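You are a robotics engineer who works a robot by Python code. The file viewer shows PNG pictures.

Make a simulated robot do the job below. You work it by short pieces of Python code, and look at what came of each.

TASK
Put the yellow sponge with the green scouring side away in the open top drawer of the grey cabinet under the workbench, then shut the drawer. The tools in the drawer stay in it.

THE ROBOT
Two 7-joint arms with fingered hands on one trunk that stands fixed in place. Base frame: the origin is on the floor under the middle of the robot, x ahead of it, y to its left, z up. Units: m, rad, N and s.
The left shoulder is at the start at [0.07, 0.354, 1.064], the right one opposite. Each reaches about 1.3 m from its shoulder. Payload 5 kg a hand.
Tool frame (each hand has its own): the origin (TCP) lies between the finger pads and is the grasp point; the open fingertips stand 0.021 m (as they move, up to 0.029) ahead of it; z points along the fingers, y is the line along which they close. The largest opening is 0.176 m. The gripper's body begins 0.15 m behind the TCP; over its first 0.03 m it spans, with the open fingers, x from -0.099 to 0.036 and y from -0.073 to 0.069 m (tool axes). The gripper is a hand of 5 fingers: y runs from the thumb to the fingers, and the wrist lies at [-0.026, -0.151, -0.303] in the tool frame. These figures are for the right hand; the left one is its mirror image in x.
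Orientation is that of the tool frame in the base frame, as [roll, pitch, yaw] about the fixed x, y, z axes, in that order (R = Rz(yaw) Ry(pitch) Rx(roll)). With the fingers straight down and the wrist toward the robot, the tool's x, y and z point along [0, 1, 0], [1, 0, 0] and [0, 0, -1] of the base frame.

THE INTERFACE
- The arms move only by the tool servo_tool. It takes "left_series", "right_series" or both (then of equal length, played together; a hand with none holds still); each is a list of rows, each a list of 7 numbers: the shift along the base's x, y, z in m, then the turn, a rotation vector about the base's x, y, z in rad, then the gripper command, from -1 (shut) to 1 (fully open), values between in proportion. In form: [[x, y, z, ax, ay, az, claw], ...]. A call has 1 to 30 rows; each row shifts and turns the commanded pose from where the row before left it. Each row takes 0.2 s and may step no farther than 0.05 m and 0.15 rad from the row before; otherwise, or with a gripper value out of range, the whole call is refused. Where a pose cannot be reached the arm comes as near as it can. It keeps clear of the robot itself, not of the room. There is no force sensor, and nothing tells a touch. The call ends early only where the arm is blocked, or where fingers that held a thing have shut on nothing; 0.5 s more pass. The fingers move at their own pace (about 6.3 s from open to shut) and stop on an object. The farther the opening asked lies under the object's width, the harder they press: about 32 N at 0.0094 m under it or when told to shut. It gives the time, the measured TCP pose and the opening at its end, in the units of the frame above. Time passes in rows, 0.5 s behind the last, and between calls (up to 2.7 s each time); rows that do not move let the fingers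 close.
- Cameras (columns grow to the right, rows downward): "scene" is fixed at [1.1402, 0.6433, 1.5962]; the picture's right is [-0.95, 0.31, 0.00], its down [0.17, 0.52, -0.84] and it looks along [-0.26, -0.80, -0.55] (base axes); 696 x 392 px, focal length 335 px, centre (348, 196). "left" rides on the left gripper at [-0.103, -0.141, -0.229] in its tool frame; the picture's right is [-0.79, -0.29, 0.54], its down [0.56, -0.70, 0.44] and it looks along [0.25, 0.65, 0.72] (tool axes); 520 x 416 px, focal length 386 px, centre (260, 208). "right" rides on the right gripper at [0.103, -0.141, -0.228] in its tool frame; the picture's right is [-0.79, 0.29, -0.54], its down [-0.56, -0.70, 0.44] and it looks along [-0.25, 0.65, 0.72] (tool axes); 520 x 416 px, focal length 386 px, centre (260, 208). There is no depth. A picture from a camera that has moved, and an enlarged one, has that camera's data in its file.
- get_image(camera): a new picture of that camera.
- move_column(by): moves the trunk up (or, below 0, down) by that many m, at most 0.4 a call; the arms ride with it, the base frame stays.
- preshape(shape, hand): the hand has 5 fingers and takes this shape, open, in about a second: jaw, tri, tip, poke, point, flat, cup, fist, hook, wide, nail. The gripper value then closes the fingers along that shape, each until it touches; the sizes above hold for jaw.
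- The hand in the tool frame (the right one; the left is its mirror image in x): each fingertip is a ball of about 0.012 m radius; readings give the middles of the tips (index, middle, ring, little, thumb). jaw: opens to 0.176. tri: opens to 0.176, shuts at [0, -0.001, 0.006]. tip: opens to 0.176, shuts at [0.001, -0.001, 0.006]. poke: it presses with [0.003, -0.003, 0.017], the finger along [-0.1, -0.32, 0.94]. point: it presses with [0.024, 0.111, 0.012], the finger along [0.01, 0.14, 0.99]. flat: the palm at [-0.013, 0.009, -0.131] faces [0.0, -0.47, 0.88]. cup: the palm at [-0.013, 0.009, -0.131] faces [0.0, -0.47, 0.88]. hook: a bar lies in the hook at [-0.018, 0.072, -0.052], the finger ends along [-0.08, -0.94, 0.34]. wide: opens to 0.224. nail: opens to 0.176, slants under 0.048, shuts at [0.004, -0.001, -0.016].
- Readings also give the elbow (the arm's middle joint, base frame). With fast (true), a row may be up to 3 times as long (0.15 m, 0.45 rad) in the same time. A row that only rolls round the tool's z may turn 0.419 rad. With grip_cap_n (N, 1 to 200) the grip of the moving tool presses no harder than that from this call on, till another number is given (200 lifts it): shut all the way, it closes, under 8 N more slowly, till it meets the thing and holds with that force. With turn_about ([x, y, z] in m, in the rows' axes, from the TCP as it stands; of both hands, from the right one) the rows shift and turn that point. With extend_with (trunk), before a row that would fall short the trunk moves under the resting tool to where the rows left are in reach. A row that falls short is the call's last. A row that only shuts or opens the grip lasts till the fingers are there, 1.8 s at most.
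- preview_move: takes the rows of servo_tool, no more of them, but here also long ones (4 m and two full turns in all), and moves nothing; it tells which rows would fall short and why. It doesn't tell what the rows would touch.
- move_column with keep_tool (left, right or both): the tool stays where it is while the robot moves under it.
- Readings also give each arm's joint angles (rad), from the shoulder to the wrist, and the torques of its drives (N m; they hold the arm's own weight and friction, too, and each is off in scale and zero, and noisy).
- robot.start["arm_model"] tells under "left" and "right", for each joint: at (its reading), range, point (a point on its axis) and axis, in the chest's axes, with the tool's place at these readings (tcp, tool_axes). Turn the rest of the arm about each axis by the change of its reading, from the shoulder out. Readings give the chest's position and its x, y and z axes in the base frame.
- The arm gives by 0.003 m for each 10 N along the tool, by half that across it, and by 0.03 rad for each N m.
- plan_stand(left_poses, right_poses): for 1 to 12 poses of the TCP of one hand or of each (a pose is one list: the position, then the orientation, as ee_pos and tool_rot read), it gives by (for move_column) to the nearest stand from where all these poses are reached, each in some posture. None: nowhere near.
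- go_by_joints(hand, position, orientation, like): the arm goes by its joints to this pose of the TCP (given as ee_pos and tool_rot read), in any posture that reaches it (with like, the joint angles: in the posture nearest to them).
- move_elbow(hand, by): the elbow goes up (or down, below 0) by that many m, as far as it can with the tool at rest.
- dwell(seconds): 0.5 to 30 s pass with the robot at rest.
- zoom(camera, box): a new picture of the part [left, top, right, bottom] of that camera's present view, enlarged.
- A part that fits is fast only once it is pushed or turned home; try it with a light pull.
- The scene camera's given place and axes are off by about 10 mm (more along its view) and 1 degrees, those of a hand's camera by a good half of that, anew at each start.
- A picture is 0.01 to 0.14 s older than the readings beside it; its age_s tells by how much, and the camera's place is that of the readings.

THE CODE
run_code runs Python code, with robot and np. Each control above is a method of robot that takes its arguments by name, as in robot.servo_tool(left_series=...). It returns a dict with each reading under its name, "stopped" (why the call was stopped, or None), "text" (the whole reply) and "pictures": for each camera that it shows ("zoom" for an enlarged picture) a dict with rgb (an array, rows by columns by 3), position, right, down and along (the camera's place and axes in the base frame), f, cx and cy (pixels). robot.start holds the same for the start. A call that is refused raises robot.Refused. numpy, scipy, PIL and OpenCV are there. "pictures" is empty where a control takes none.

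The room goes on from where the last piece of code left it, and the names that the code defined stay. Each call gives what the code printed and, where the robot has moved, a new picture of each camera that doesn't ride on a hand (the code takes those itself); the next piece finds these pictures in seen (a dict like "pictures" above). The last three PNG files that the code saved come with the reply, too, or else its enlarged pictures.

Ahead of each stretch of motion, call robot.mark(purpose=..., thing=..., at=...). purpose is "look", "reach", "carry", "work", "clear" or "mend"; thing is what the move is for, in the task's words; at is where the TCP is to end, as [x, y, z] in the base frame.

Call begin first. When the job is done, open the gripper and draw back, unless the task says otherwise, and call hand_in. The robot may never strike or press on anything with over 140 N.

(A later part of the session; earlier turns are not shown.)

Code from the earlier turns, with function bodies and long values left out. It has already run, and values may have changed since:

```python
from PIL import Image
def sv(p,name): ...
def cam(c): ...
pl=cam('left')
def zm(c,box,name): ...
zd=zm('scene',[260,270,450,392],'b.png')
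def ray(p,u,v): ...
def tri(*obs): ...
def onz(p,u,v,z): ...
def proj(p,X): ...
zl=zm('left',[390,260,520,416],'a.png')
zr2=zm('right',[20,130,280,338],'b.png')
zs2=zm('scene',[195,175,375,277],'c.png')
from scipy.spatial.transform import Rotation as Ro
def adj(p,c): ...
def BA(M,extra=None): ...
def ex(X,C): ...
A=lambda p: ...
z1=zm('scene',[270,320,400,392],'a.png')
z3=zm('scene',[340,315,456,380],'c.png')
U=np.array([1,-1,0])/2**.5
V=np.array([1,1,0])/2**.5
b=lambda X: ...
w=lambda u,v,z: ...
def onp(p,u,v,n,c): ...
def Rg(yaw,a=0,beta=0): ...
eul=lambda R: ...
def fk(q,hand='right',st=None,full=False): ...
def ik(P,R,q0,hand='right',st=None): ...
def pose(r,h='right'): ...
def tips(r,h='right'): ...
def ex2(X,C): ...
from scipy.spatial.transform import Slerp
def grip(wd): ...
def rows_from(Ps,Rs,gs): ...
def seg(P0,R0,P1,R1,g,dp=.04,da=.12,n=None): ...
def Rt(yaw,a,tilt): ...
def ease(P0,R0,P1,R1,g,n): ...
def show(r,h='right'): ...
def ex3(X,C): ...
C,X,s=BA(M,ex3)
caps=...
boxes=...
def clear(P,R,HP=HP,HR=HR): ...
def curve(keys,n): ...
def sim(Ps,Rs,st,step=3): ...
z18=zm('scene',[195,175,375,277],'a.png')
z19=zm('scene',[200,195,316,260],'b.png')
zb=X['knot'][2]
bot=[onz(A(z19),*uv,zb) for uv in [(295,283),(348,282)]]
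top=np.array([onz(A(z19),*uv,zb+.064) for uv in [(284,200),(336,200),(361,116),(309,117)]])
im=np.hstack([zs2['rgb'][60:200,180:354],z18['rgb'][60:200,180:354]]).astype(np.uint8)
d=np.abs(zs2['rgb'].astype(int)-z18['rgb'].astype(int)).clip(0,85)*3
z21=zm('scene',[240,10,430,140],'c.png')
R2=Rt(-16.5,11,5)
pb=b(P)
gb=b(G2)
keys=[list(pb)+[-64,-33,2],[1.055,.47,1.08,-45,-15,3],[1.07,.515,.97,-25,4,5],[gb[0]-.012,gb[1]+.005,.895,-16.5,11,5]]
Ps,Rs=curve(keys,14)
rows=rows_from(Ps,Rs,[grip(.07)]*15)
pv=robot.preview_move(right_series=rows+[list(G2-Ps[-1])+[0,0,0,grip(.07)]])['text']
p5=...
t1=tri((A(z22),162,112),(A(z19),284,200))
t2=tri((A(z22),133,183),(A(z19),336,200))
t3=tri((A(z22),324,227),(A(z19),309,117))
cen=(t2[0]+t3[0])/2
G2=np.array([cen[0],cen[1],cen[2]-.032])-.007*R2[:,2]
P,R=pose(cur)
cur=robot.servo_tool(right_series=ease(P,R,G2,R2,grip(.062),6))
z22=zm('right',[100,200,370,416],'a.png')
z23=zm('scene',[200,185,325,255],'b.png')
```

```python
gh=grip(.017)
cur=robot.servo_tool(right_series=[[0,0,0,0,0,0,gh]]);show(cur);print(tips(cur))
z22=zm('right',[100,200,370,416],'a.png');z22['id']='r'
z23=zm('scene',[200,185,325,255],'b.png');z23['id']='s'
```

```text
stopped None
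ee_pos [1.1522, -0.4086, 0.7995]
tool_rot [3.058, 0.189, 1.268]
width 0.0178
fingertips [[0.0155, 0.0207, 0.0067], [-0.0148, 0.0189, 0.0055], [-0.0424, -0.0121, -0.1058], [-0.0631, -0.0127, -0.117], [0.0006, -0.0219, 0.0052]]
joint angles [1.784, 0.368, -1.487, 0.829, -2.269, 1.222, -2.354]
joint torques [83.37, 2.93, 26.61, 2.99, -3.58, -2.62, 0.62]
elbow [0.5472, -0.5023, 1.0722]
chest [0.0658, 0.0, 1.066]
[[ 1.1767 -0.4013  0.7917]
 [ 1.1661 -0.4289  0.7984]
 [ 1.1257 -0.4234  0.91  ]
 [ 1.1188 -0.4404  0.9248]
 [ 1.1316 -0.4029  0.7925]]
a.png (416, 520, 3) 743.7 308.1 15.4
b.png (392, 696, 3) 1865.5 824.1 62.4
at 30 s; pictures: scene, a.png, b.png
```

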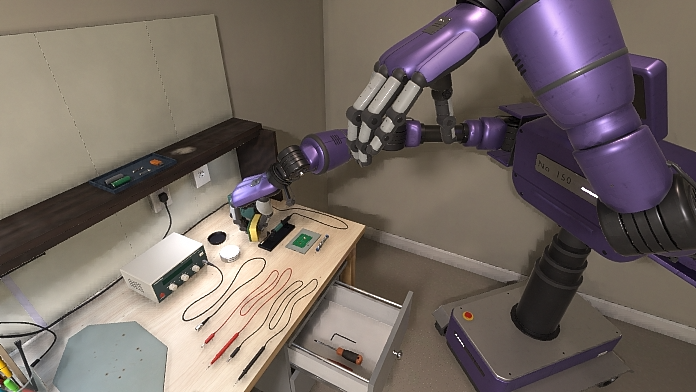

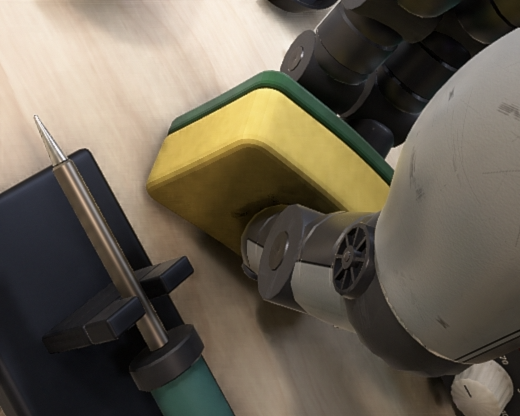

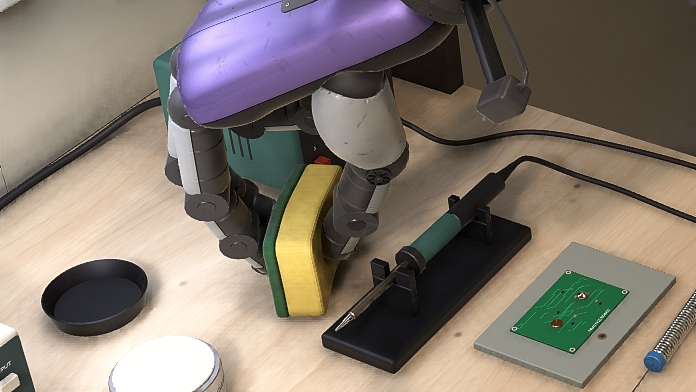

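```python
grasp2=cur;P,R=pose(cur)
robot.mark(purpose='carry',thing='yellow sponge',at=list(map(float,w(.64,.51,.44))))
cur=robot.servo_tool(right_series=ease(P,R2,P+w(-.018,0,.095),R2,gh,6));show(cur)
z22=zm('right',[100,200,370,416],'a.png');z22['id']='r'
z23=zm('scene',[180,150,375,260],'b.png');z23['id']='s'
caps2=[((.012,.051,-.134),(.014,.07,-.058),.017),((.014,.07,-.058),(.015,.055,-.015),.016),((.015,.055,-.015),(.015,.04,.006),.012),
((-.018,.055,-.132),(-.017,.075,-.058),.017),((-.017,.075,-.058),(-.015,.04,.006),.016)]+caps[5:11]+[((.01,-.06,-.17),(.005,-.06,-.09),.028),((.005,-.06,-.09),(0,-.055,-.035),.018),((0,-.055,-.035),(0,-.042,.005),.013),caps[14],((.103,-.141,-.228),(.1,-.15,-.24),.028)]
HP2=np.array([np.array(a)+(np.array(c)-a)*t for a,c,r in caps2 for t in np.linspace(0,1,6)]);HR2=np.repeat([c[2] for c in caps2],6)
for yaw,a,t in [(45,11,5),(45,11,0),(45,8,-3),(35,8,-2),(25,8,-2),(10,11,0),(0,11,0)]:
  for u,v in [(.64,.51),(.66,.505)]:
    print(yaw,a,t,u,v,clear(w(u,v,.442),Rt(yaw,a,t),HP2,HR2),b(w(u,v,.442)+Rt(yaw,a,t)@[-.026,-.151,-.303]))
```

```text
stopped None
ee_pos [1.14, -0.3944, 0.8959]
tool_rot [3.06, 0.188, 1.266]
width 0.0159
fingertips [[0.0163, 0.0215, 0.0083], [-0.0164, 0.0206, 0.0064], [-0.0431, -0.0099, -0.1056], [-0.0644, -0.0131, -0.1159], [-0.0002, -0.0247, 0.0059]]
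joint angles [1.881, 0.365, -1.473, 0.853, -2.222, 1.321, -2.389]
joint torques [82.13, -1.11, 25.12, 0.66, -3.79, -2.99, 0.7]
elbow [0.5459, -0.4971, 1.1191]
chest [0.0657, -0.0001, 1.066]
a.png (416, 520, 3) 743.7 308.1 15.4
b.png (392, 696, 3) 1193.9 599.2 163.9
45 11 5 0.64 0.51 {'rwall': -0.004, 'lwall': 0.122, 'front': 0.018, 'ifront': 0.055, 'bench': 0.05, 'cab': 0.079} [0.6077 0.3332 0.7301]
45 11 5 0.66 0.505 {'rwall': -0.009, 'lwall': 0.127, 'front': 0.019, 'ifront': 0.074, 'bench': 0.031, 'cab': 0.059} [0.6277 0.3282 0.7301]
45 11 0 0.64 0.51 {'rwall': 0.005, 'lwall': 0.116, 'front': 0.027, 'ifront': 0.056, 'bench': 0.049, 'cab': 0.079} [0.6077 0.359  0.7444]
45 11 0 0.66 0.505 {'rwall': -0.0, 'lwall': 0.121, 'front': 0.026, 'ifront': 0.076, 'bench': 0.03, 'cab': 0.059} [0.6277 0.354  0.7444]
45 8 -3 0.64 0.51 {'rwall': 0.01, 'lwall': 0.113, 'front': 0.041, 'ifront': 0.062, 'bench': 0.039, 'cab': 0.073} [0.6236 0.3751 0.7532]
45 8 -3 0.66 0.505 {'rwall': 0.005, 'lwall': 0.118, 'front': 0.041, 'ifront': 0.081, 'bench': 0.019, 'cab': 0.053} [0.6436 0.3701 0.7532]
35 8 -2 0.64 0.51 {'rwall': 0.012, 'lwall': 0.116, 'front': 0.041, 'ifront': 0.052, 'bench': 0.044, 'cab': 0.067} [0.5995 0.3747 0.7508]
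35 8 -2 0.66 0.505 {'rwall': 0.007, 'lwall': 0.121, 'front': 0.038, 'ifront': 0.071, 'bench': 0.026, 'cab': 0.047} [0.6195 0.3697 0.7508]
25 8 -2 0.64 0.51 {'rwall': 0.018, 'lwall': 0.116, 'front': 0.042, 'ifront': 0.044, 'bench': 0.046, 'cab': 0.062} [0.5766 0.3838 0.7508]
25 8 -2 0.66 0.505 {'rwall': 0.013, 'lwall': 0.121, 'front': 0.04, 'ifront': 0.063, 'bench': 0.031, 'cab': 0.042} [0.5966 0.3788 0.7508]
10 11 0 0.64 0.51 {'rwall': 0.029, 'lwall': 0.119, 'front': 0.022, 'ifront': 0.027, 'bench': 0.051, 'cab': 0.067} [0.5269 0.4048 0.7444]
10 11 0 0.66 0.505 {'rwall': 0.024, 'lwall': 0.124, 'front': 0.041, 'ifront': 0.046, 'bench': 0.039, 'cab': 0.047} [0.5469 0.3998 0.7444]
0 11 0 0.64 0.51 {'rwall': 0.038, 'lwall': 0.124, 'front': 0.019, 'ifront': 0.022, 'bench': 0.052, 'cab': 0.067} [0.5104 0.4261 0.7444]
0 11 0 0.66 0.505 {'rwall': 0.033, 'lwall': 0.129, 'front': 0.038, 'ifront': 0.041, 'bench': 0.041, 'cab': 0.047} [0.5304 0.4211 0.7444]
at 32 s; pictures: scene, a.png, b.png
```

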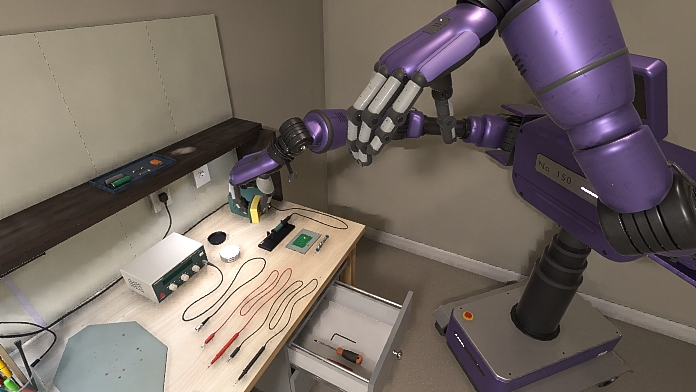

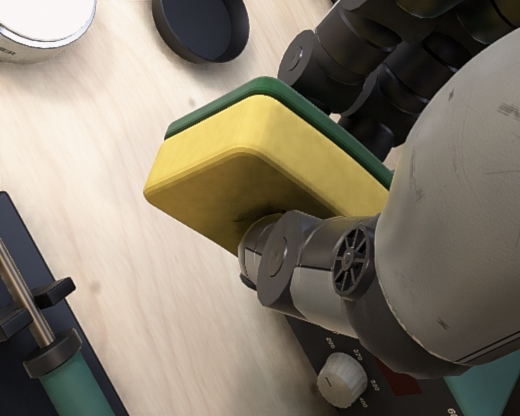

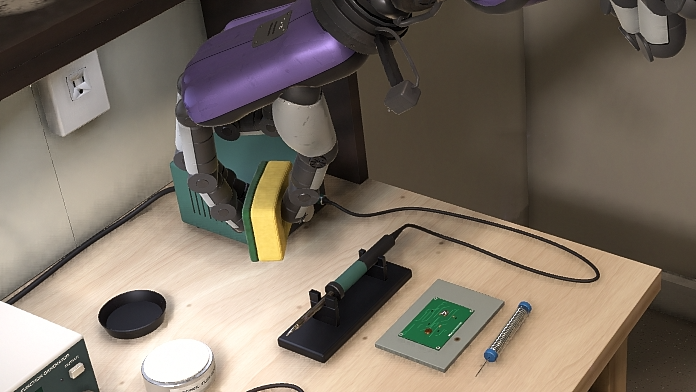

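```python
P,R=pose(cur);pb=b(P)
keys=[list(pb)+[-16.5,11,5],[.98,.525,.915,-13,11,5],[.76,.51,.89,-2,10,4],[.66,.505,.79,6,10,3],[.652,.505,.60,10,10,3]]
Ps,Rs=curve(keys,22);Rs[0]=R2;Ps[0]=P
rows=rows_from(Ps,Rs,[gh]*23)
print([min(clear(p,r,HP2,HR2).values()) for p,r in zip(Ps,Rs)])
sim(Ps+[w(.655,.505,.44)],Rs+[Rs[-1]],cur,4)
pv=robot.preview_move(right_series=rows+[[0,0,-.165,0,0,0,gh]])['text'];print(pv)
if pv.startswith('every'):
    cur=robot.servo_tool(right_series=rows);show(cur);print(b(cur['right_ee_pos']),b(cur['right_elbow']))
    p6=cam('right');p6['id']='r';sv(p6,'a.png')
    z24=zm('scene',[220,200,560,392],'b.png');z24['id']='s'
```

```text
[0.112, 0.117, 0.123, 0.128, 0.131, 0.131, 0.13, 0.128, 0.124, 0.12, 0.114, 0.108, 0.094, 0.07, 0.051, 0.04, 0.036, 0.032, 0.012, 0.003, 0.004, 0.004, 0.004]
0 [1.085  0.5272 0.8959] [ 1.88  0.36 -1.47  0.84 -2.22  1.33 -2.4 ] 0.0 elbow [0.74 0.04 1.12] 0.109
4 [0.9946 0.5254 0.9145] [ 1.9   0.44 -1.47  1.15 -2.22  1.45 -2.27] 0.0 elbow [0.75 0.   1.13] 0.128
8 [0.8614 0.5176 0.9078] [ 1.9   0.49 -1.46  1.49 -2.2   1.57 -2.11] 0.0 elbow [ 0.76 -0.02  1.12] 0.122
12 [0.7261 0.5082 0.8741] [ 1.87  0.49 -1.45  1.76 -2.18  1.62 -1.99] 0.0 elbow [ 0.76 -0.02  1.11] 0.099
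16 [0.6572 0.505  0.7584] [ 1.75  0.48 -1.53  1.89 -2.3   1.55 -1.91] 0.0 elbow [ 0.76 -0.02  1.05] 0.033
20 [0.6524 0.505  0.6453] [ 1.63  0.48 -1.62  1.88 -2.45  1.43 -1.88] 0.0 elbow [ 0.76 -0.02  0.99] 0.004
23 [0.655 0.505 0.44 ] [ 1.41  0.43 -1.75  1.69 -2.71  1.24 -1.79] 0.0 elbow [ 0.73 -0.02  0.89] -0.002
every row is in reach
right fingertips at the last pose, as now bent (base frame): [[0.836, -0.087, 0.424], [0.84, -0.118, 0.431], [0.806, -0.131, 0.545], [0.806, -0.151, 0.558], [0.793, -0.11, 0.427]]
stopped None
ee_pos [0.8154, -0.1062, 0.5977]
tool_rot [3.094, 0.17, 1.74]
width 0.0168
fingertips [[0.0165, 0.021, 0.0069], [-0.0157, 0.0197, 0.0064], [-0.0434, -0.0119, -0.0994], [-0.064, -0.0133, -0.1092], [0.0006, -0.0266, 0.0054]]
joint angles [1.559, 0.48, -1.651, 1.848, -2.534, 1.384, -1.866]
joint torques [61.37, 2.04, 37.68, 6.82, -4.71, -0.24, 0.51]
elbow [0.5212, -0.5493, 0.9625]
chest [0.0657, 0.0, 1.066]
[0.6517 0.5015 0.5977] [ 0.757  -0.0199  0.9625]
b.png (392, 696, 3) 684.0 262.2 -8.2
at 37 s; pictures: scene, a.png, b.png
```

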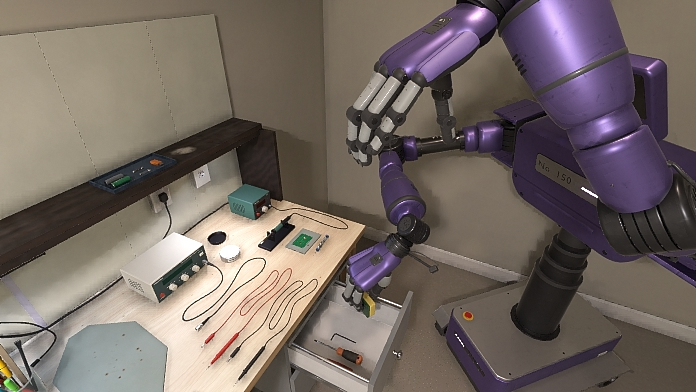

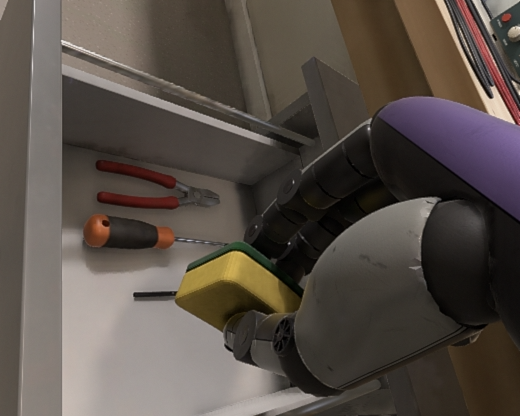

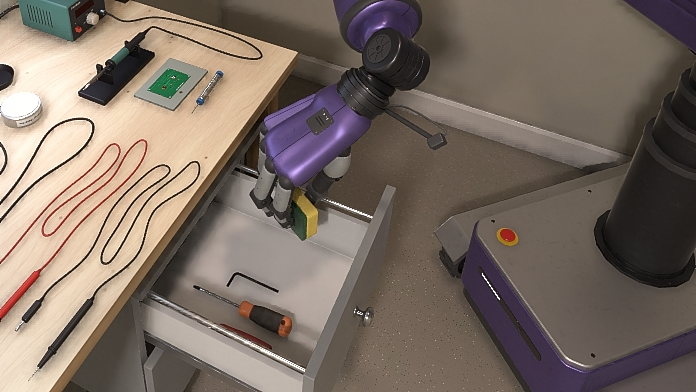

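```python
z25=zm('right',[60,140,285,320],'a.png');z25['id']='r'
z26=zm('right',[220,0,520,240],'b.png');z26['id']='r'
z27=zm('scene',[300,225,460,335],'c.png');z27['id']='s'
for nm,o in {'allen end':[(p6,134,296),(z1,461,128)],'hole':[(p6,104,222),(zd,358,282),(zl,460,299)],'plier':[(p6,99,198),(zl,412,277)]}.items():
    t=tri(*[(A(p),u,v) for p,u,v in o]);print(nm,b(t[0]),t[1])
P,R=pose(cur);print(clear(P,R,HP2,HR2))
print('front top',[b(onz(A(p6),*uv,.59)) for uv in [(61,10),(61,400),(33,10),(22,400)]])
print('bench edge',[b(onz(A(p6),*uv,.761)) for uv in [(432,0),(470,105)]])
```

```text
a.png (416, 520, 3) 892.4 462.2 157.2
b.png (416, 520, 3) 669.3 69.3 360.5
c.png (392, 696, 3) 1193.9 234.0 -103.3
allen end [0.6597 0.5495 0.4005] [0.0001, 0.0001]
hole [0.6183 0.6191 0.4312] [0.0029, 0.0013, 0.0018]
plier [0.6266 0.662  0.3992] [0.0017, 0.0017]
{'rwall': 0.06, 'lwall': 0.162, 'front': 0.081, 'ifront': 0.11, 'bench': 0.004, 'cab': 0.068}
front top [array([0.5204, 0.7058, 0.59  ]), array([0.5205, 0.4617, 0.59  ]), array([0.5035, 0.6947, 0.59  ]), array([0.5046, 0.4649, 0.59  ])]
bench edge [array([0.736 , 0.6959, 0.761 ]), array([0.6968, 0.5811, 0.761 ])]
at 37 s; pictures: a.png, b.png, c.png
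```

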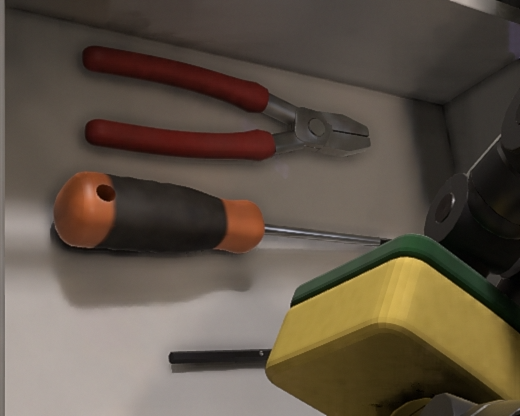

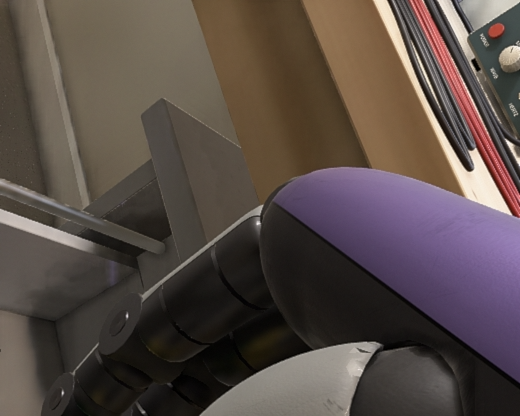

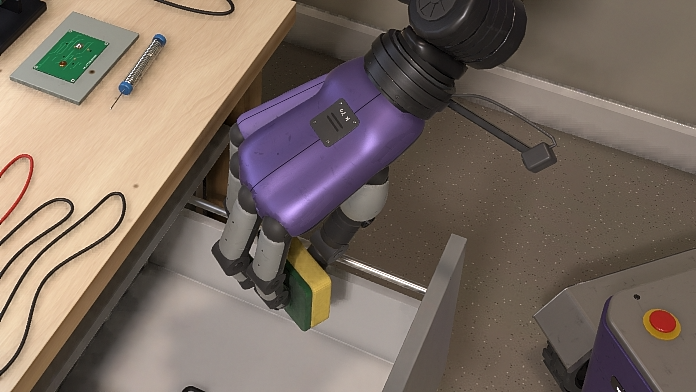

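```python
R3=Rt(10,10.5,4);D=w(.648,.503,.438);print(clear(D,R3,HP2,HR2))
robot.mark(purpose='carry',thing='yellow sponge',at=list(map(float,D)))
cur=robot.servo_tool(right_series=ease(P,Rs[-1],D,R3,gh,8));show(cur);print(b(cur['right_ee_pos']))
p7=cam('right');p7['id']='r';sv(p7,'a.png')
z27=zm('scene',[280,270,450,380],'b.png');z27['id']='s'
```

```text
{'rwall': 0.016, 'lwall': 0.13, 'front': 0.023, 'ifront': 0.03, 'bench': 0.051, 'cab': 0.063}
stopped None
ee_pos [0.8151, -0.1002, 0.4396]
tool_rot [3.076, 0.18, 1.734]
width 0.0166
fingertips [[0.016, 0.0196, 0.0063], [-0.0157, 0.0197, 0.0064], [-0.0434, -0.0119, -0.0994], [-0.064, -0.0133, -0.1092], [0.0006, -0.0266, 0.0054]]
joint angles [1.393, 0.417, -1.756, 1.681, -2.749, 1.246, -1.772]
joint torques [59.03, 1.19, 32.44, 10.76, -4.35, 0.55, 0.78]
elbow [0.5066, -0.5212, 0.8843]
chest [0.0654, 0.0, 1.0661]
[0.6472 0.5055 0.4396]
b.png (392, 696, 3) 1193.9 287.4 -263.7
at 39 s; pictures: scene, a.png, b.png
```

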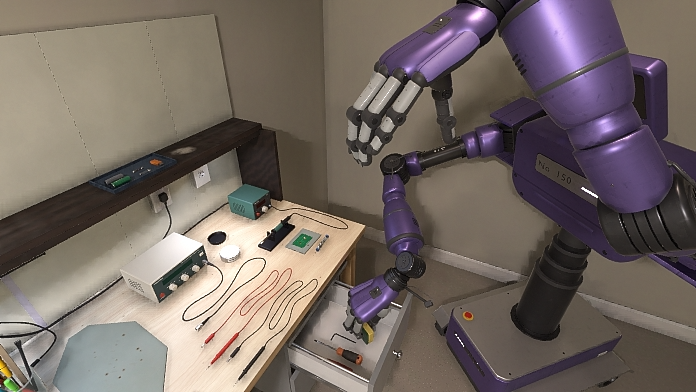

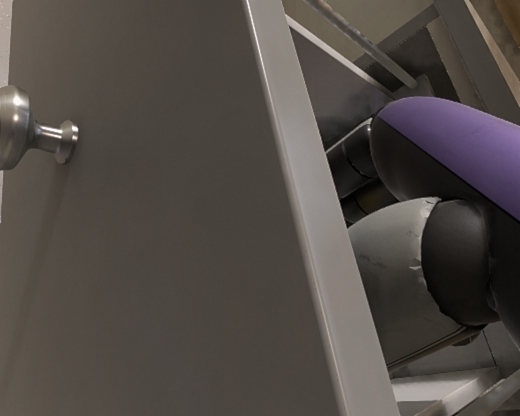

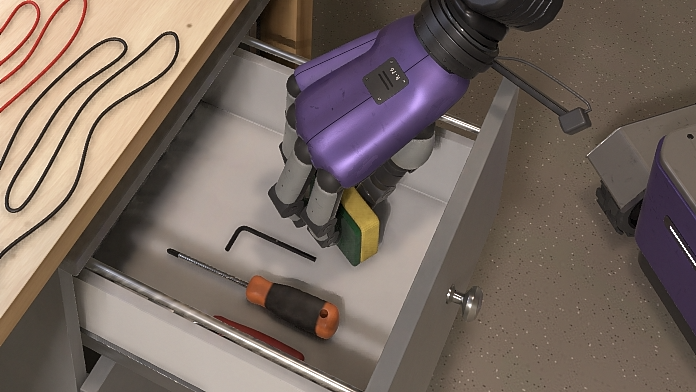

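```python
robot.mark(purpose='clear',thing='yellow sponge',at=list(map(float,w(.62,.505,.65))))
go=grip(.058)
cur=robot.servo_tool(right_series=[[0,0,0,0,0,0,go]]);show(cur)
z28=zm('scene',[320,295,436,360],'a.png');z28['id']='s'
t=tri((A(p7),68,142),(A(z3),322,226));print('knob',b(t[0]),t[1])
print('cab top corner',[ (b(t[0]),t[1]) for t in [tri((A(z26),161,99),(A(z1),75,140)),tri((A(z26),142,114),(A(z1),97,152))]])
print([b(onp(A(z26),*uv,V,.768)) for uv in [(161,99),(142,114)]],[b(onp(A(z1),*uv,V,.768)) for uv in [(97,152),(75,140),(108,322),(128,332)]])
P,R=pose(cur);pb=b(P)
for o in [(-45,0,52),(-30,12,50),(-15,25,42),(0,35,35),(10,42,28),(25,48,18),(45,52,0)]:
    o=np.array(o,float);o0=np.array([10,10.5,4.])
    keys=[list(pb)+list(o0),[.643,.505,.53]+list(o0),[.60,.505,.645]+list(o0+.1*(o-o0)),[.48,.505,.655]+list(o0+.55*(o-o0)),[.425,.50,.59]+list(o0+.9*(o-o0)),[.43,.50,.51]+list(o)]
    Ps,Rs=curve(keys,16)
    print(o,'z',b(Rs[-1][:,2]),'y',b(Rs[-1][:,1]))
    sim(Ps+[w(u,.5,.51) for u in np.linspace(.47,.76,8)],Rs+[Rs[-1]]*8,cur,8)
```

```text
stopped None
ee_pos [0.8151, -0.1015, 0.4384]
tool_rot [3.076, 0.176, 1.734]
width 0.0553
fingertips [[0.0148, 0.0409, 0.0075], [-0.0143, 0.0421, 0.0072], [-0.0424, -0.0117, -0.0967], [-0.0626, -0.0135, -0.108], [0.0004, -0.0431, 0.0058]]
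joint angles [1.391, 0.419, -1.756, 1.682, -2.751, 1.244, -1.77]
joint torques [60.39, -1.41, 35.26, 7.95, -4.59, 0.54, 0.54]
elbow [0.5044, -0.5243, 0.8841]
chest [0.0657, 0.0, 1.066]
a.png (392, 696, 3) 2010.2 168.0 -593.0
knob [0.5032 0.5716 0.4803] [0.0009, 0.0009]
cab top corner [(array([0.803 , 0.7881, 0.6151]), [0.0014, 0.0014]), (array([0.7941, 0.7812, 0.6014]), [0.0004, 0.0004])]
[array([0.7795, 0.768 , 0.6261]), array([0.7793, 0.768 , 0.6095])] [array([0.8065, 0.768 , 0.5747]), array([0.8227, 0.768 , 0.5757]), array([0.8204, 0.768 , 0.3684]), array([0.8041, 0.768 , 0.3696])]
[-45.   0.  52.] z [ 0.788   0.     -0.6157] y [0.6157 0.     0.788 ]
0 [0.6481 0.5046 0.4384] [ 1.39  0.42 -1.75  1.68 -2.74  1.24 -1.78] 0.0 elbow [ 0.73 -0.01  0.88] -0.002
8 [0.5712 0.505  0.6498] [ 1.55  0.34 -1.65  1.98 -2.68  1.72 -1.56] 0.0 elbow [0.73 0.04 0.96] 0.023
16 [0.43 0.5  0.51] [ 1.67 -0.38 -2.36  1.49 -2.2   1.99 -0.4 ] 0.1013 elbow [0.47 0.26 0.99] 0.012
24 [0.76 0.5  0.51] [ 1.61 -0.2  -2.55  1.22 -2.41  1.9  -0.54] 0.0 elbow [0.55 0.22 0.95] -0.058
[-30.  12.  50.] z [ 0.7776 -0.0069 -0.6287] y [0.6209 0.1664 0.766 ]
0 [0.6481 0.5046 0.4384] [ 1.39  0.42 -1.75  1.68 -2.74  1.24 -1.78] 0.0 elbow [ 0.73 -0.01  0.88] -0.002
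8 [0.5712 0.505  0.6498] [ 1.57  0.34 -1.66  1.98 -2.67  1.71 -1.61] 0.0 elbow [0.73 0.04 0.96] 0.023
16 [0.43 0.5  0.51] [ 1.66 -0.38 -2.37  1.52 -2.27  1.99 -0.57] 0.0858 elbow [0.47 0.26 0.99] 0.012
24 [0.76 0.5  0.51] [ 1.65 -0.16 -2.55  1.31 -2.48  1.86 -0.67] 0.0 elbow [0.57 0.21 0.97] -0.058
[-15.  25.  42.] z [ 0.7365 -0.0628 -0.6735] y [0.6436 0.3716 0.6691]
0 [0.6481 0.5046 0.4384] [ 1.39  0.42 -1.75  1.68 -2.74  1.24 -1.78] 0.0 elbow [ 0.73 -0.01  0.88] -0.002
8 [0.5712 0.505  0.6498] [ 1.59  0.33 -1.67  1.96 -2.64  1.69 -1.66] 0.0 elbow [0.73 0.04 0.97] 0.026
16 [0.43 0.5  0.51] [ 1.65 -0.38 -2.34  1.53 -2.32  1.99 -0.79] 0.055 elbow [0.47 0.26 0.98] 0.01
24 [0.76 0.5  0.51] [ 1.72 -0.13 -2.55  1.41 -2.48  1.75 -0.85] 0.0 elbow [0.59 0.21 1.01] -0.04
[ 0. 35. 35.] z [ 0.7378 -0.0733 -0.671 ] y [0.5792 0.5792 0.5736]
0 [0.6481 0.5046 0.4384] [ 1.39  0.42 -1.75  1.68 -2.74  1.24 -1.78] 0.0 elbow [ 0.73 -0.01  0.88] -0.002
8 [0.5712 0.505  0.6498] [ 1.6   0.33 -1.67  1.96 -2.62  1.67 -1.72] 0.0 elbow [0.73 0.05 0.98] 0.028
16 [0.43 0.5  0.51] [ 1.64 -0.38 -2.34  1.56 -2.41  1.99 -1.01] 0.0289 elbow [0.47 0.26 0.98] 0.015
24 [0.76 0.5  0.51] [ 1.76 -0.08 -2.55  1.5  -2.57  1.66 -1.03] 0.0 elbow [0.61 0.19 1.03] -0.024
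[10. 42. 28.] z [ 0.7482 -0.098  -0.6562] y [0.5064 0.7233 0.4695]
0 [0.6481 0.5046 0.4384] [ 1.39  0.42 -1.75  1.68 -2.74  1.24 -1.78] 0.0 elbow [ 0.73 -0.01  0.88] -0.002
8 [0.5712 0.505  0.6498] [ 1.61  0.33 -1.68  1.95 -2.59  1.66 -1.76] 0.0 elbow [0.73 0.05 0.98] 0.03
16 [0.43 0.5  0.51] [ 1.63 -0.38 -2.33  1.57 -2.47  1.99 -1.2 ] 0.0089 elbow [0.47 0.26 0.97] 0.02
24 [0.76 0.5  0.51] [ 1.78 -0.03 -2.51  1.55 -2.64  1.59 -1.23] 0.0 elbow [0.63 0.18 1.04] -0.013
[25. 48. 18.] z [ 0.769  -0.0599 -0.6364] y [0.3253 0.8937 0.309 ]
0 [0.6481 0.5046 0.4384] [ 1.39  0.42 -1.75  1.68 -2.74  1.24 -1.78] 0.0 elbow [ 0.73 -0.01  0.88] -0.002
8 [0.5712 0.505  0.6498] [ 1.62  0.33 -1.68  1.94 -2.56  1.63 -1.81] 0.0 elbow [0.73 0.05 0.99] 0.033
16 [0.43 0.5  0.51] [ 1.56 -0.25 -2.23  1.68 -2.72  1.96 -1.56] 0.0 elbow [0.52 0.23 0.94] 0.033
24 [0.76 0.5  0.51] [ 1.76  0.12 -2.41  1.65 -2.84  1.48 -1.55] 0.0 elbow [0.68 0.13 1.03] -0.014
[45. 52.  0.] z [ 0.788   0.     -0.6157] y [-0.  1. -0.]
0 [0.6481 0.5046 0.4384] [ 1.39  0.42 -1.75  1.68 -2.74  1.24 -1.78] 0.0 elbow [ 0.73 -0.01  0.88] -0.002
8 [0.5712 0.505  0.6498] [ 1.64  0.34 -1.67  1.92 -2.49  1.58 -1.9 ] 0.0 elbow [0.73 0.04 1.  ] 0.038
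16 [0.43 0.5  0.51] [ 1.59 -0.11 -2.15  1.82 -2.79  1.73 -2.02] 0.0 elbow [0.58 0.2  0.95] 0.056
24 [0.76 0.5  0.51] [ 1.89  0.16 -2.5   1.72 -2.84  1.15 -1.86] 0.0 elbow [0.69 0.11 1.09] -0.024
at 40 s; pictures: scene, a.png
```

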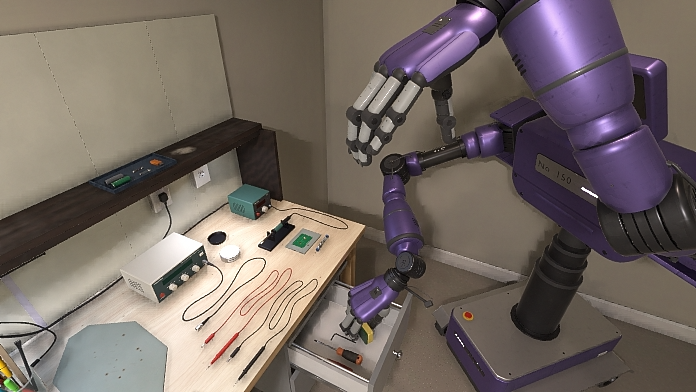

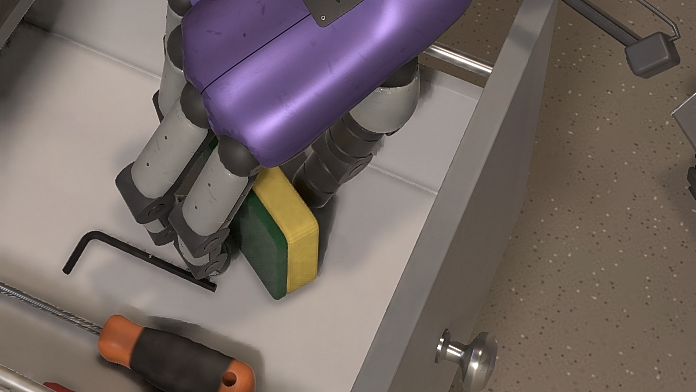

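```python
boxes_open=dict(boxes)
boxes_open['bench']=([.75,.27,.72],[1.4,2,.762]);boxes_open['apron']=([.775,.27,.63],[1.4,2,.73]);boxes_open['cab']=([.788,.36,.595],[1.3,.785,.625])
boxes_end={k:boxes_open[k] for k in('bench','apron','cab')};boxes_end['leg']=([.77,.28,0],[.85,.36,.73]);boxes_end['knob']=([.77,.553,.462],[.81,.589,.498])
def fore(R):
    e=(HP2@R.T)@U+HR2;i=e.argmax();return e[i],i//6,e[30:].max()
for o in [(25,40,25),(30,42,25),(35,42,20),(35,48,25),(20,35,35),(10,30,40),(45,45,15),(45,48,25)]:
    o=np.array(o,float);Rp=Rt(*o);e,i,e2=fore(Rp)
    boxes=boxes_end
    print(o,'z',b(Rp[:,2]),'fore',round(e,3),i,round(e2,3),clear(w(.804-e,.47,.48),Rp,HP2,HR2))
    boxes=boxes_open
    keys=[list(pb)+list(o0),[.643,.505,.53]+list(o0),[.60,.50,.645]+list(o0+.1*(o-o0)),[.50,.49,.655]+list(o0+.55*(o-o0)),[.445,.48,.585]+list(o0+.9*(o-o0)),[.445,.47,.48]+list(o)]
    Ps,Rs=curve(keys,16);Rs[0]=R
    Ps+= [w(u,.47,.48) for u in np.linspace(.48,.804-e,8)];Rs+=[Rp]*8
    sim(Ps,Rs,cur,16)
    print(robot.preview_move(right_series=rows_from(Ps,Rs,[go]*25))['text'].split('\n')[0])
```

```text
[25. 40. 25.] z [ 0.7147  0.0844 -0.6943] fore 0.042 4 0.03 {'bench': 0.06, 'apron': 0.01, 'cab': -0.003, 'leg': 0.053, 'knob': 0.016}
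0 [0.6481 0.5046 0.4384] [ 1.39  0.42 -1.75  1.68 -2.73  1.24 -1.78] 0.0 elbow [ 0.73 -0.01  0.88] -0.002
16 [0.445 0.47  0.48 ] [ 1.56 -0.18 -2.33  1.8  -2.84  1.95 -1.33] 0.0 elbow [0.55 0.21 0.93] 0.019
24 [0.7619 0.47   0.48  ] [ 1.81  0.1  -2.55  1.7  -2.84  1.44 -1.27] 0.0253 elbow [0.67 0.13 1.05] -0.028
right hand would fall short: row 23 (row 23: joint 3, 5 at its end (1 is at the shoulder); short by 0.043 m and 0.017 rad; another posture of the arm reaches the last pose; with extend_with the robot looks for a place from which the rows are in reach)
[30. 42. 25.] z [ 0.7276  0.1302 -0.6735] fore 0.039 4 0.027 {'bench': 0.061, 'apron': 0.01, 'cab': -0.003, 'leg': 0.052, 'knob': 0.017}
0 [0.6481 0.5046 0.4384] [ 1.39  0.42 -1.75  1.68 -2.73  1.24 -1.78] 0.0 elbow [ 0.73 -0.01  0.88] -0.002
16 [0.445 0.47  0.48 ] [ 1.6  -0.21 -2.4   1.83 -2.84  1.91 -1.31] 0.0 elbow [0.54 0.22 0.95] 0.025
24 [0.7646 0.47   0.48  ] [ 1.82  0.1  -2.55  1.7  -2.84  1.42 -1.32] 0.0423 elbow [0.67 0.13 1.06] -0.029
right hand would fall short: row 21, 22, 23, 24 (row 21: joint 3, 5 at its end (1 is at the shoulder); short by 0.031 m and 0.017 rad; another posture of the arm reaches the last pose; with extend_with the robot looks for a place from which the rows are in reach)
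[35. 42. 20.] z [ 0.7031  0.1341 -0.6983] fore 0.037 4 0.03 {'bench': 0.056, 'apron': 0.005, 'cab': -0.008, 'leg': 0.048, 'knob': 0.017}
0 [0.6481 0.5046 0.4384] [ 1.39  0.42 -1.75  1.68 -2.73  1.24 -1.78] 0.0 elbow [ 0.73 -0.01  0.88] -0.002
16 [0.445 0.47  0.48 ] [ 1.65 -0.18 -2.4   1.88 -2.84  1.81 -1.37] 0.0 elbow [0.56 0.22 0.98] 0.028
24 [0.7669 0.47   0.48  ] [ 1.86  0.13 -2.55  1.73 -2.84  1.29 -1.42] 0.0455 elbow [0.68 0.12 1.08] -0.025
right hand would fall short: row 20, 21, 22, 23 (row 20: joint 3, 5 at its end (1 is at the shoulder); short by 0.021 m and 0.017 rad; another posture of the arm reaches the last pose; with extend_with the robot looks for a place from which the rows are in reach)
[35. 48. 25.] z [ 0.781   0.1494 -0.6064] fore 0.036 4 0.018 {'bench': 0.069, 'apron': 0.016, 'cab': 0.003, 'leg': 0.049, 'knob': 0.017}
0 [0.6481 0.5046 0.4384] [ 1.39  0.42 -1.75  1.68 -2.73  1.24 -1.78] 0.0 elbow [ 0.73 -0.01  0.88] -0.002
16 [0.445 0.47  0.48 ] [ 1.6  -0.26 -2.46  1.81 -2.84  1.94 -1.33] 0.0 elbow [0.52 0.24 0.96] 0.03
24 [0.768 0.47  0.48 ] [ 1.8   0.07 -2.55  1.68 -2.84  1.45 -1.4 ] 0.0554 elbow [0.66 0.14 1.05] -0.027
right hand would fall short: row 19, 20, 21, 22, 23, 24 (row 19: joint 3, 5 at its end (1 is at the shoulder); short by 0.011 m and 0.017 rad; another posture of the arm reaches the last pose; with extend_with the robot looks for a place from which the rows are in reach)
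[20. 35. 35.] z [ 0.7184  0.1834 -0.671 ] fore 0.043 4 0.029 {'bench': 0.067, 'apron': 0.014, 'cab': 0.0, 'leg': 0.038, 'knob': 0.024}
0 [0.6481 0.5046 0.4384] [ 1.39  0.42 -1.75  1.68 -2.73  1.24 -1.78] 0.0 elbow [ 0.73 -0.01  0.88] -0.002
16 [0.445 0.47  0.48 ] [ 1.63 -0.34 -2.52  1.77 -2.69  1.98 -0.95] 0.0 elbow [0.49 0.25 0.97] 0.017
24 [0.7608 0.47   0.48  ] [ 1.77  0.07 -2.55  1.68 -2.84  1.56 -1.09] 0.0435 elbow [0.66 0.14 1.03] -0.028
right hand would fall short: row 21, 22, 23, 24 (row 21: joint 3, 5 at its end (1 is at the shoulder); short by 0.041 m and 0.017 rad; another posture of the arm reaches the last pose; with extend_with the robot looks for a place from which the rows are in reach)
[10. 30. 40.] z [ 0.7289  0.1692 -0.6634] fore 0.046 4 0.026 {'bench': 0.074, 'apron': 0.022, 'cab': 0.007, 'leg': 0.036, 'knob': 0.03}
0 [0.6481 0.5046 0.4384] [ 1.39  0.42 -1.75  1.68 -2.73  1.24 -1.78] 0.0 elbow [ 0.73 -0.01  0.88] -0.002
16 [0.445 0.47  0.48 ] [ 1.64 -0.38 -2.53  1.72 -2.57  1.99 -0.8 ] 0.0137 elbow [0.47 0.26 0.97] 0.01
24 [0.7582 0.47   0.48  ] [ 1.72  0.05 -2.55  1.64 -2.84  1.67 -0.95] 0.0274 elbow [0.65 0.15 1.01] -0.028
right hand would fall short: row 14, 15, 24 (row 14: the arm would meet the robot's body; short by 0.012 m and 0.017 rad; another posture of the arm reaches the last pose; with extend_with the robot looks for a place from which the rows are in reach)
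[45. 45. 15.] z [ 0.7071  0.183  -0.683 ] fore 0.031 4 0.024 {'bench': 0.057, 'apron': 0.006, 'cab': -0.008, 'leg': 0.037, 'knob': 0.019}
0 [0.6481 0.5046 0.4384] [ 1.39  0.42 -1.75  1.68 -2.73  1.24 -1.78] 0.0 elbow [ 0.73 -0.01  0.88] -0.002
16 [0.445 0.47  0.48 ] [ 1.75 -0.22 -2.48  1.94 -2.84  1.68 -1.41] 0.0 elbow [0.55 0.23 1.02] 0.034
24 [0.7732 0.47   0.48  ] [ 1.9   0.16 -2.55  1.73 -2.84  1.13 -1.6 ] 0.0624 elbow [0.69 0.11 1.1 ] -0.015
right hand would fall short: row 18, 19, 20, 21, 22, 23, 24 (row 18: joint 3, 5 at its end (1 is at the shoulder); short by 0.012 m and 0.017 rad; another posture of the arm reaches the last pose; with extend_with the robot looks for a place from which the rows are in reach)
[45. 48. 25.] z [ 0.7431  0.2828 -0.6064] fore 0.03 4 0.019 {'bench': 0.065, 'apron': 0.011, 'cab': -0.004, 'leg': 0.037, 'knob': 0.021}
0 [0.6481 0.5046 0.4384] [ 1.39  0.42 -1.75  1.68 -2.73  1.24 -1.78] 0.0 elbow [ 0.73 -0.01  0.88] -0.002
16 [0.445 0.47  0.48 ] [ 1.71 -0.3  -2.55  1.89 -2.84  1.83 -1.27] 0.0174 elbow [0.51 0.25 1.  ] 0.039
24 [0.7735 0.47   0.48  ] [ 1.86  0.1  -2.55  1.71 -2.84  1.32 -1.48] 0.0947 elbow [0.67 0.13 1.08] -0.013
right hand would fall short: row 15, 16, 17, 18, 19, 20, 21, 22, 23, 24 (row 15: joint 3, 5 at its end (1 is at the shoulder); short by 0.01 m and 0.017 rad; another posture of the arm reaches the last pose; with extend_with the robot looks for a place from which the rows are in reach)
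at 40 s; pictures: scene
```

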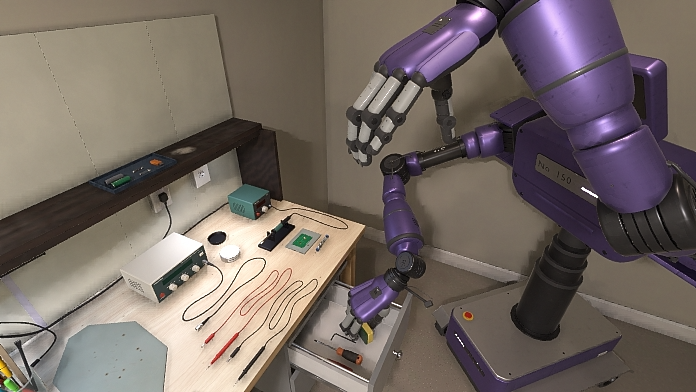

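```python
PL,RL=pose(cur,'left');print(b(PL))
def RLp(beta,roll): return Ro.from_rotvec(-U*np.radians(roll)).as_matrix()@Rt(-45,0,beta)
ft=np.array(cur['left_fingertips'])
n=27
keys=[list(pb)+list(o0),[.644,.505,.52]+list(o0),[.625,.50,.63]+list(o0),[.615,.44,.73,5,8,4],[.61,.33,.80,-5,5,4]]
PsR,RsR=curve(keys,17);RsR[0]=R;PsR[0]=P
rowsR=rows_from(PsR,RsR,[go]*18)
for k in range(10,17):rowsR[k][6]=1.0
rowsR+=[[0,0,0,0,0,0,1.0]]*(n-17)
print([min(clear(p,r,HP2,HR2).items(),key=lambda x:x[1]) for p,r in zip(PsR,RsR)])
for beta,roll in [(58,0),(58,35),(58,60)]:
    Rp=RLp(beta,roll);T=w(.465,.635,.52)-Rp@ft[1]
    print(beta,roll,b(Rp[:,1]),b(Rp[:,2]),b(T),[b(T+Rp@x).round(3) for x in ft],'wrist',T+Rp@[.026,-.151,-.303])
    rowsL=ease(PL,RL,T,Rp,1.0,n)
    print(robot.preview_move(left_series=rowsL+[list(U*.33)+[0,0,0,1]],right_series=rowsR+[[0,0,0,0,0,0,1]])['text'])
    q=np.array(cur['left_joint angles']);off=PL-fk(q,'left',cur)[0];p=PL.copy();r=RL.copy()
    for i,rw in enumerate(rowsL+[list(U*.055)+[0,0,0,1]]*6):
        p=p+rw[:3];r=Ro.from_rotvec(rw[3:6]).as_matrix()@r;q,e=ik(p-off,r,q,'left',cur)
        if i%6==2:print(i,q.round(2),round(e,3),'tips',b(p+r@ft[1]).round(2),b(p+r@ft[4]).round(2),'elbow',fk(q,'left',cur,True)[2][3].round(2))
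```

```text
[0.5186 0.6664 1.3234]
[('rwall', 0.018), ('rwall', 0.018), ('rwall', 0.022), ('rwall', 0.027), ('rwall', 0.029), ('bench', 0.031), ('bench', 0.033), ('bench', 0.035), ('bench', 0.036), ('bench', 0.039), ('bench', 0.044), ('bench', 0.055), ('bench', 0.068), ('bench', 0.078), ('bench', 0.082), ('bench', 0.085), ('bench', 0.088), ('bench', 0.09)]
58 0 [0.5299 0.     0.848 ] [ 0.848   0.     -0.5299] [0.4053 0.6153 0.439 ] [array([0.464, 0.604, 0.521]), array([0.465, 0.635, 0.52 ]), array([0.459, 0.663, 0.525]), array([0.43 , 0.691, 0.539]), array([0.355, 0.616, 0.352])] wrist [0.5018 0.4051 0.4715]
every row is in reach
left fingertips at the last pose, as now bent (base frame): [[0.987, -0.133, 0.521], [1.009, -0.113, 0.52], [1.026, -0.089, 0.525], [1.024, -0.049, 0.539], [0.919, -0.049, 0.351]]
right fingertips at the last pose, as now bent (base frame): [[0.708, -0.187, 0.795], [0.706, -0.217, 0.798], [0.643, -0.23, 0.9], [0.639, -0.248, 0.913], [0.623, -0.195, 0.792]]
2 [ 2.08  0.27 -0.91  1.39  1.08 -1.95  0.87] 0.0 tips [0.57 0.74 1.26] [0.44 0.6  1.25] elbow [0.53 0.46 1.23]
8 [ 1.68  0.54 -0.89  2.02  0.93 -1.68  1.  ] 0.0 tips [0.56 0.72 1.08] [0.41 0.6  1.03] elbow [0.51 0.59 1.05]
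14 [ 1.1   0.85 -0.98  2.33  0.37 -1.04  1.04] 0.0 tips [0.53 0.69 0.87] [0.38 0.6  0.76] elbow [0.36 0.71 0.86]
20 [ 0.38  0.81 -0.74  2.06 -0.39 -0.22  1.16] 0.0 tips [0.49 0.66 0.66] [0.36 0.61 0.52] elbow [0.16 0.7  0.71]
26 [ 0.13  0.48 -0.44  1.62 -0.49  0.47  0.88] 0.0 tips [0.46 0.64 0.52] [0.36 0.62 0.35] elbow [0.07 0.57 0.61]
32 [ 0.65  0.03 -0.56  0.95 -0.56  0.48  0.8 ] 0.0 tips [0.8  0.64 0.52] [0.68 0.62 0.35] elbow [0.32 0.35 0.63]
58 35 [0.5299 0.4864 0.6947] [ 0.848  -0.3039 -0.4341] [0.4053 0.5724 0.465 ] [array([0.464, 0.61 , 0.538]), array([0.465, 0.635, 0.52 ]), array([0.459, 0.661, 0.507]), array([0.43 , 0.691, 0.503]), array([0.355, 0.522, 0.393])] wrist [0.4813 0.3847 0.4767]
every row is in reach
left fingertips at the last pose, as now bent (base frame): [[0.991, -0.129, 0.538], [1.009, -0.113, 0.521], [1.023, -0.09, 0.508], [1.025, -0.048, 0.504], [0.852, -0.116, 0.393]]
right fingertips at the last pose, as now bent (base frame): [[0.708, -0.187, 0.795], [0.706, -0.217, 0.798], [0.643, -0.23, 0.9], [0.639, -0.248, 0.913], [0.623, -0.195, 0.792]]
2 [ 2.08  0.27 -0.9   1.38  1.1  -1.96  0.9 ] 0.0 tips [0.57 0.74 1.26] [0.44 0.59 1.25] elbow [0.53 0.46 1.23]
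8 [ 1.66  0.53 -0.83  1.99  0.98 -1.7   1.13] 0.0 tips [0.55 0.72 1.08] [0.41 0.58 1.04] elbow [0.51 0.58 1.04]
14 [ 1.02  0.82 -0.83  2.33  0.52 -1.08  1.23] 0.0 tips [0.52 0.68 0.86] [0.38 0.56 0.79] elbow [0.35 0.7  0.83]
20 [ 0.34  0.78 -0.68  2.1  -0.04 -0.26  1.3 ] 0.0 tips [0.49 0.65 0.66] [0.37 0.54 0.55] elbow [0.15 0.69 0.7 ]
26 [ 0.15  0.55 -0.56  1.67 -0.13  0.36  1.17] 0.0 tips [0.46 0.64 0.52] [0.36 0.52 0.39] elbow [0.08 0.6  0.63]
32 [ 0.65  0.08 -0.71  1.02 -0.19  0.36  1.15] 0.0 tips [0.8  0.64 0.52] [0.68 0.52 0.39] elbow [0.31 0.37 0.63]
58 60 [0.5299 0.7344 0.424 ] [ 0.848  -0.4589 -0.265 ] [0.4053 0.555  0.4966] [array([0.464, 0.62 , 0.547]), array([0.465, 0.635, 0.52 ]), array([0.459, 0.653, 0.498]), array([0.43 , 0.679, 0.481]), array([0.355, 0.48 , 0.453])] wrist [0.4699 0.3732 0.4903]
every row is in reach
left fingertips at the last pose, as now bent (base frame): [[0.998, -0.122, 0.547], [1.009, -0.112, 0.521], [1.018, -0.095, 0.498], [1.016, -0.057, 0.482], [0.822, -0.146, 0.453]]
right fingertips at the last pose, as now bent (base frame): [[0.708, -0.187, 0.795], [0.706, -0.217, 0.798], [0.643, -0.23, 0.9], [0.639, -0.248, 0.913], [0.623, -0.195, 0.792]]
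2 [ 2.08  0.27 -0.89  1.37  1.11 -1.96  0.93] 0.0 tips [0.57 0.74 1.26] [0.44 0.59 1.26] elbow [0.53 0.46 1.24]
8 [ 1.65  0.52 -0.78  1.96  1.03 -1.73  1.22] 0.0 tips [0.55 0.72 1.08] [0.41 0.56 1.06] elbow [0.52 0.58 1.03]
14 [ 0.97  0.78 -0.73  2.32  0.65 -1.12  1.37] 0.0 tips [0.52 0.68 0.86] [0.39 0.53 0.82] elbow [0.35 0.69 0.82]
20 [ 0.31  0.76 -0.62  2.13  0.21 -0.31  1.4 ] 0.0 tips [0.49 0.65 0.66] [0.37 0.5  0.6 ] elbow [0.14 0.68 0.69]
26 [ 0.16  0.6  -0.63  1.73  0.15  0.29  1.35] 0.0 tips [0.46 0.64 0.52] [0.36 0.48 0.45] elbow [0.08 0.62 0.64]
32 [ 0.67  0.12 -0.8   1.08  0.11  0.27  1.35] 0.0 tips [0.8  0.64 0.52] [0.68 0.48 0.45] elbow [0.32 0.39 0.63]
at 40 s; pictures: scene
```

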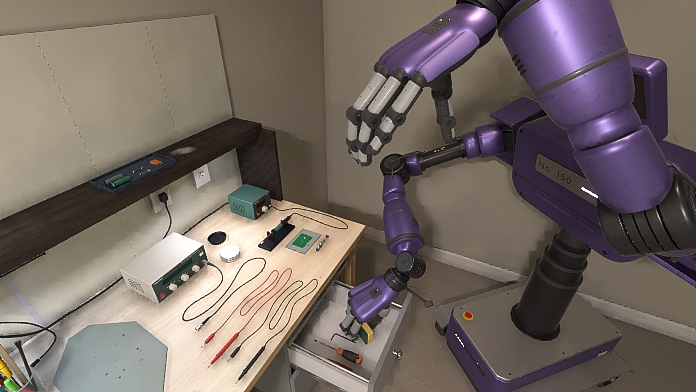

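```python
print('left wall',[b(onz(A(pl),*uv,0)) for uv in [(66,366),(36,414)]])
robot.mark(purpose='clear',thing='yellow sponge',at=list(map(float,PsR[-1])))
cur=robot.servo_tool(right_series=rowsR[:17]);show(cur)
z29=zm('scene',[260,270,450,392],'a.png');z29['id']='s'
```

```text
left wall [array([-0.1671,  2.9081,  0.    ]), array([-0.4873,  2.9618,  0.    ])]
stopped None
ee_pos [0.6676, -0.1998, 0.8005]
tool_rot [3.062, 0.087, 1.479]
width 0.1695
fingertips [[0.0146, 0.098, 0.0069], [-0.0151, 0.1015, 0.007], [-0.0424, -0.0117, -0.0967], [-0.0626, -0.0135, -0.108], [0.0, -0.1019, 0.0041]]
joint angles [1.752, 0.691, -1.456, 2.344, -2.25, 1.815, -1.555]
joint torques [51.22, 3.61, 31.75, 0.72, -5.03, 1.44, 0.59]
elbow [0.4764, -0.6452, 1.0542]
chest [0.0657, -0.0002, 1.0657]
a.png (392, 696, 3) 1076.5 325.5 -237.8
at 44 s; pictures: scene, a.png
```

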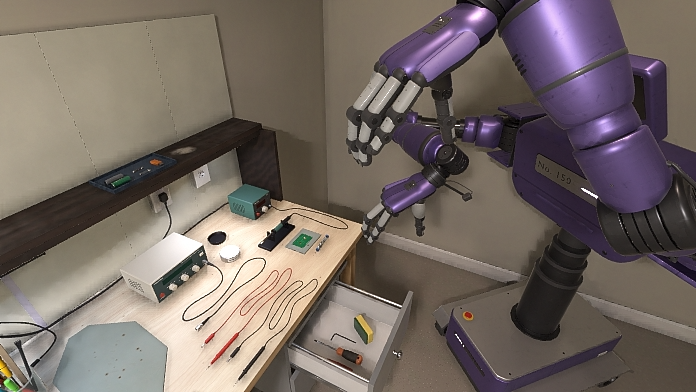

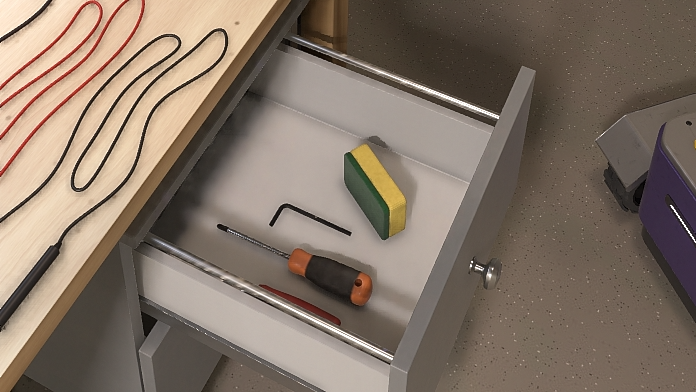

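```python
z30=zm('scene',[335,295,405,350],'a.png');z30['id']='s'
p8=cam('right');p8['id']='r';sv(p8,'b.png')
```

```text
a.png (392, 696, 3) 2387.9 191.2 -705.6
at 47 s; pictures: a.png, b.png
```

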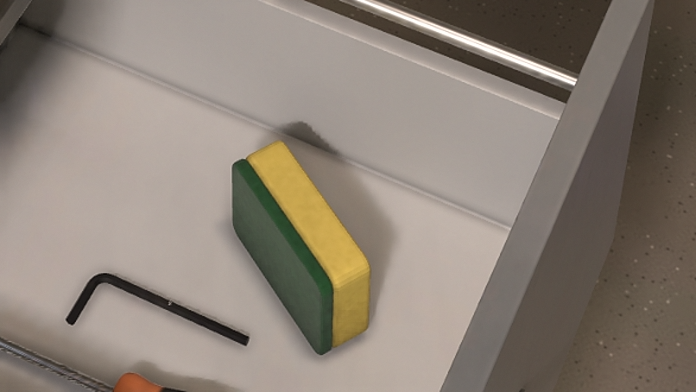

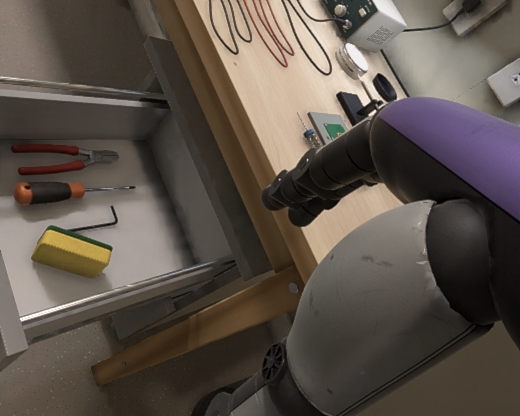

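```python
z31=zm('right',[90,200,310,376],'b.png');z31['id']='r'
PL,RL=pose(cur,'left');Rp=RLp(58,35);T=w(.47,.635,.52)-Rp@ft[1]
n=27;t=np.linspace(0,1,n+1);t=.5*t+.5*(3*t**2-2*t**3)
RsL=Slerp([0,1],Ro.from_matrix([RL,Rp]))(np.clip(t,0,1)).as_matrix()
PsL=[PL+(T-PL)*k-U*.03*np.sin(np.pi*k**2) for k in t]
print([b(p+r@ft[1]).round(2) for p,r in zip(PsL,RsL)][18:])
rowsL=rows_from(PsL,RsL,[1.0]*(n+1))
pv=robot.preview_move(left_series=rowsL+[list(U*.33)+[0,0,0,1]])['text'];print(pv)
if pv.startswith('every'):
    robot.mark(purpose='reach',thing='top drawer',at=list(map(float,T)))
    cur=robot.servo_tool(left_series=rowsL);show(cur,'left');print([b(x) for x in tips(cur,'left')])
    p9=cam('left');p9['id']='l';sv(p9,'a.png')
```

```text
b.png (416, 520, 3) 912.7 401.8 18.9
[array([0.48, 0.67, 0.76]), array([0.48, 0.66, 0.72]), array([0.47, 0.66, 0.69]), array([0.47, 0.65, 0.66]), array([0.47, 0.65, 0.63]), array([0.47, 0.65, 0.6 ]), array([0.47, 0.64, 0.58]), array([0.47, 0.64, 0.56]), array([0.47, 0.64, 0.54]), array([0.47, 0.64, 0.52])]
every row is in reach
left fingertips at the last pose, as now bent (base frame): [[0.995, -0.133, 0.539], [1.012, -0.116, 0.521], [1.027, -0.094, 0.508], [1.028, -0.052, 0.504], [0.856, -0.119, 0.393]]
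stopped None
ee_pos [0.6911, 0.1137, 0.4656]
tool_rot [2.13, 0.614, 0.788]
width 0.1756
fingertips [[-0.0111, 0.1002, 0.0063], [0.0197, 0.1003, 0.0077], [0.048, 0.101, 0.0002], [0.0754, 0.0978, -0.0317], [0.0002, -0.1007, 0.0036]]
joint angles [0.117, 0.447, -0.442, 1.644, -0.466, 0.401, 1.426]
joint torques [40.9, 10.55, 9.11, 29.34, 1.78, 4.73, -0.22]
elbow [0.0658, 0.5572, 0.6053]
chest [0.0661, 0.0006, 1.0667]
[array([0.4667, 0.6072, 0.5387]), array([0.4679, 0.632 , 0.5204]), array([0.4618, 0.6577, 0.5078]), array([0.433 , 0.6882, 0.5037]), array([0.358 , 0.5188, 0.3942])]
at 56 s; pictures: scene, b.png, a.png
```

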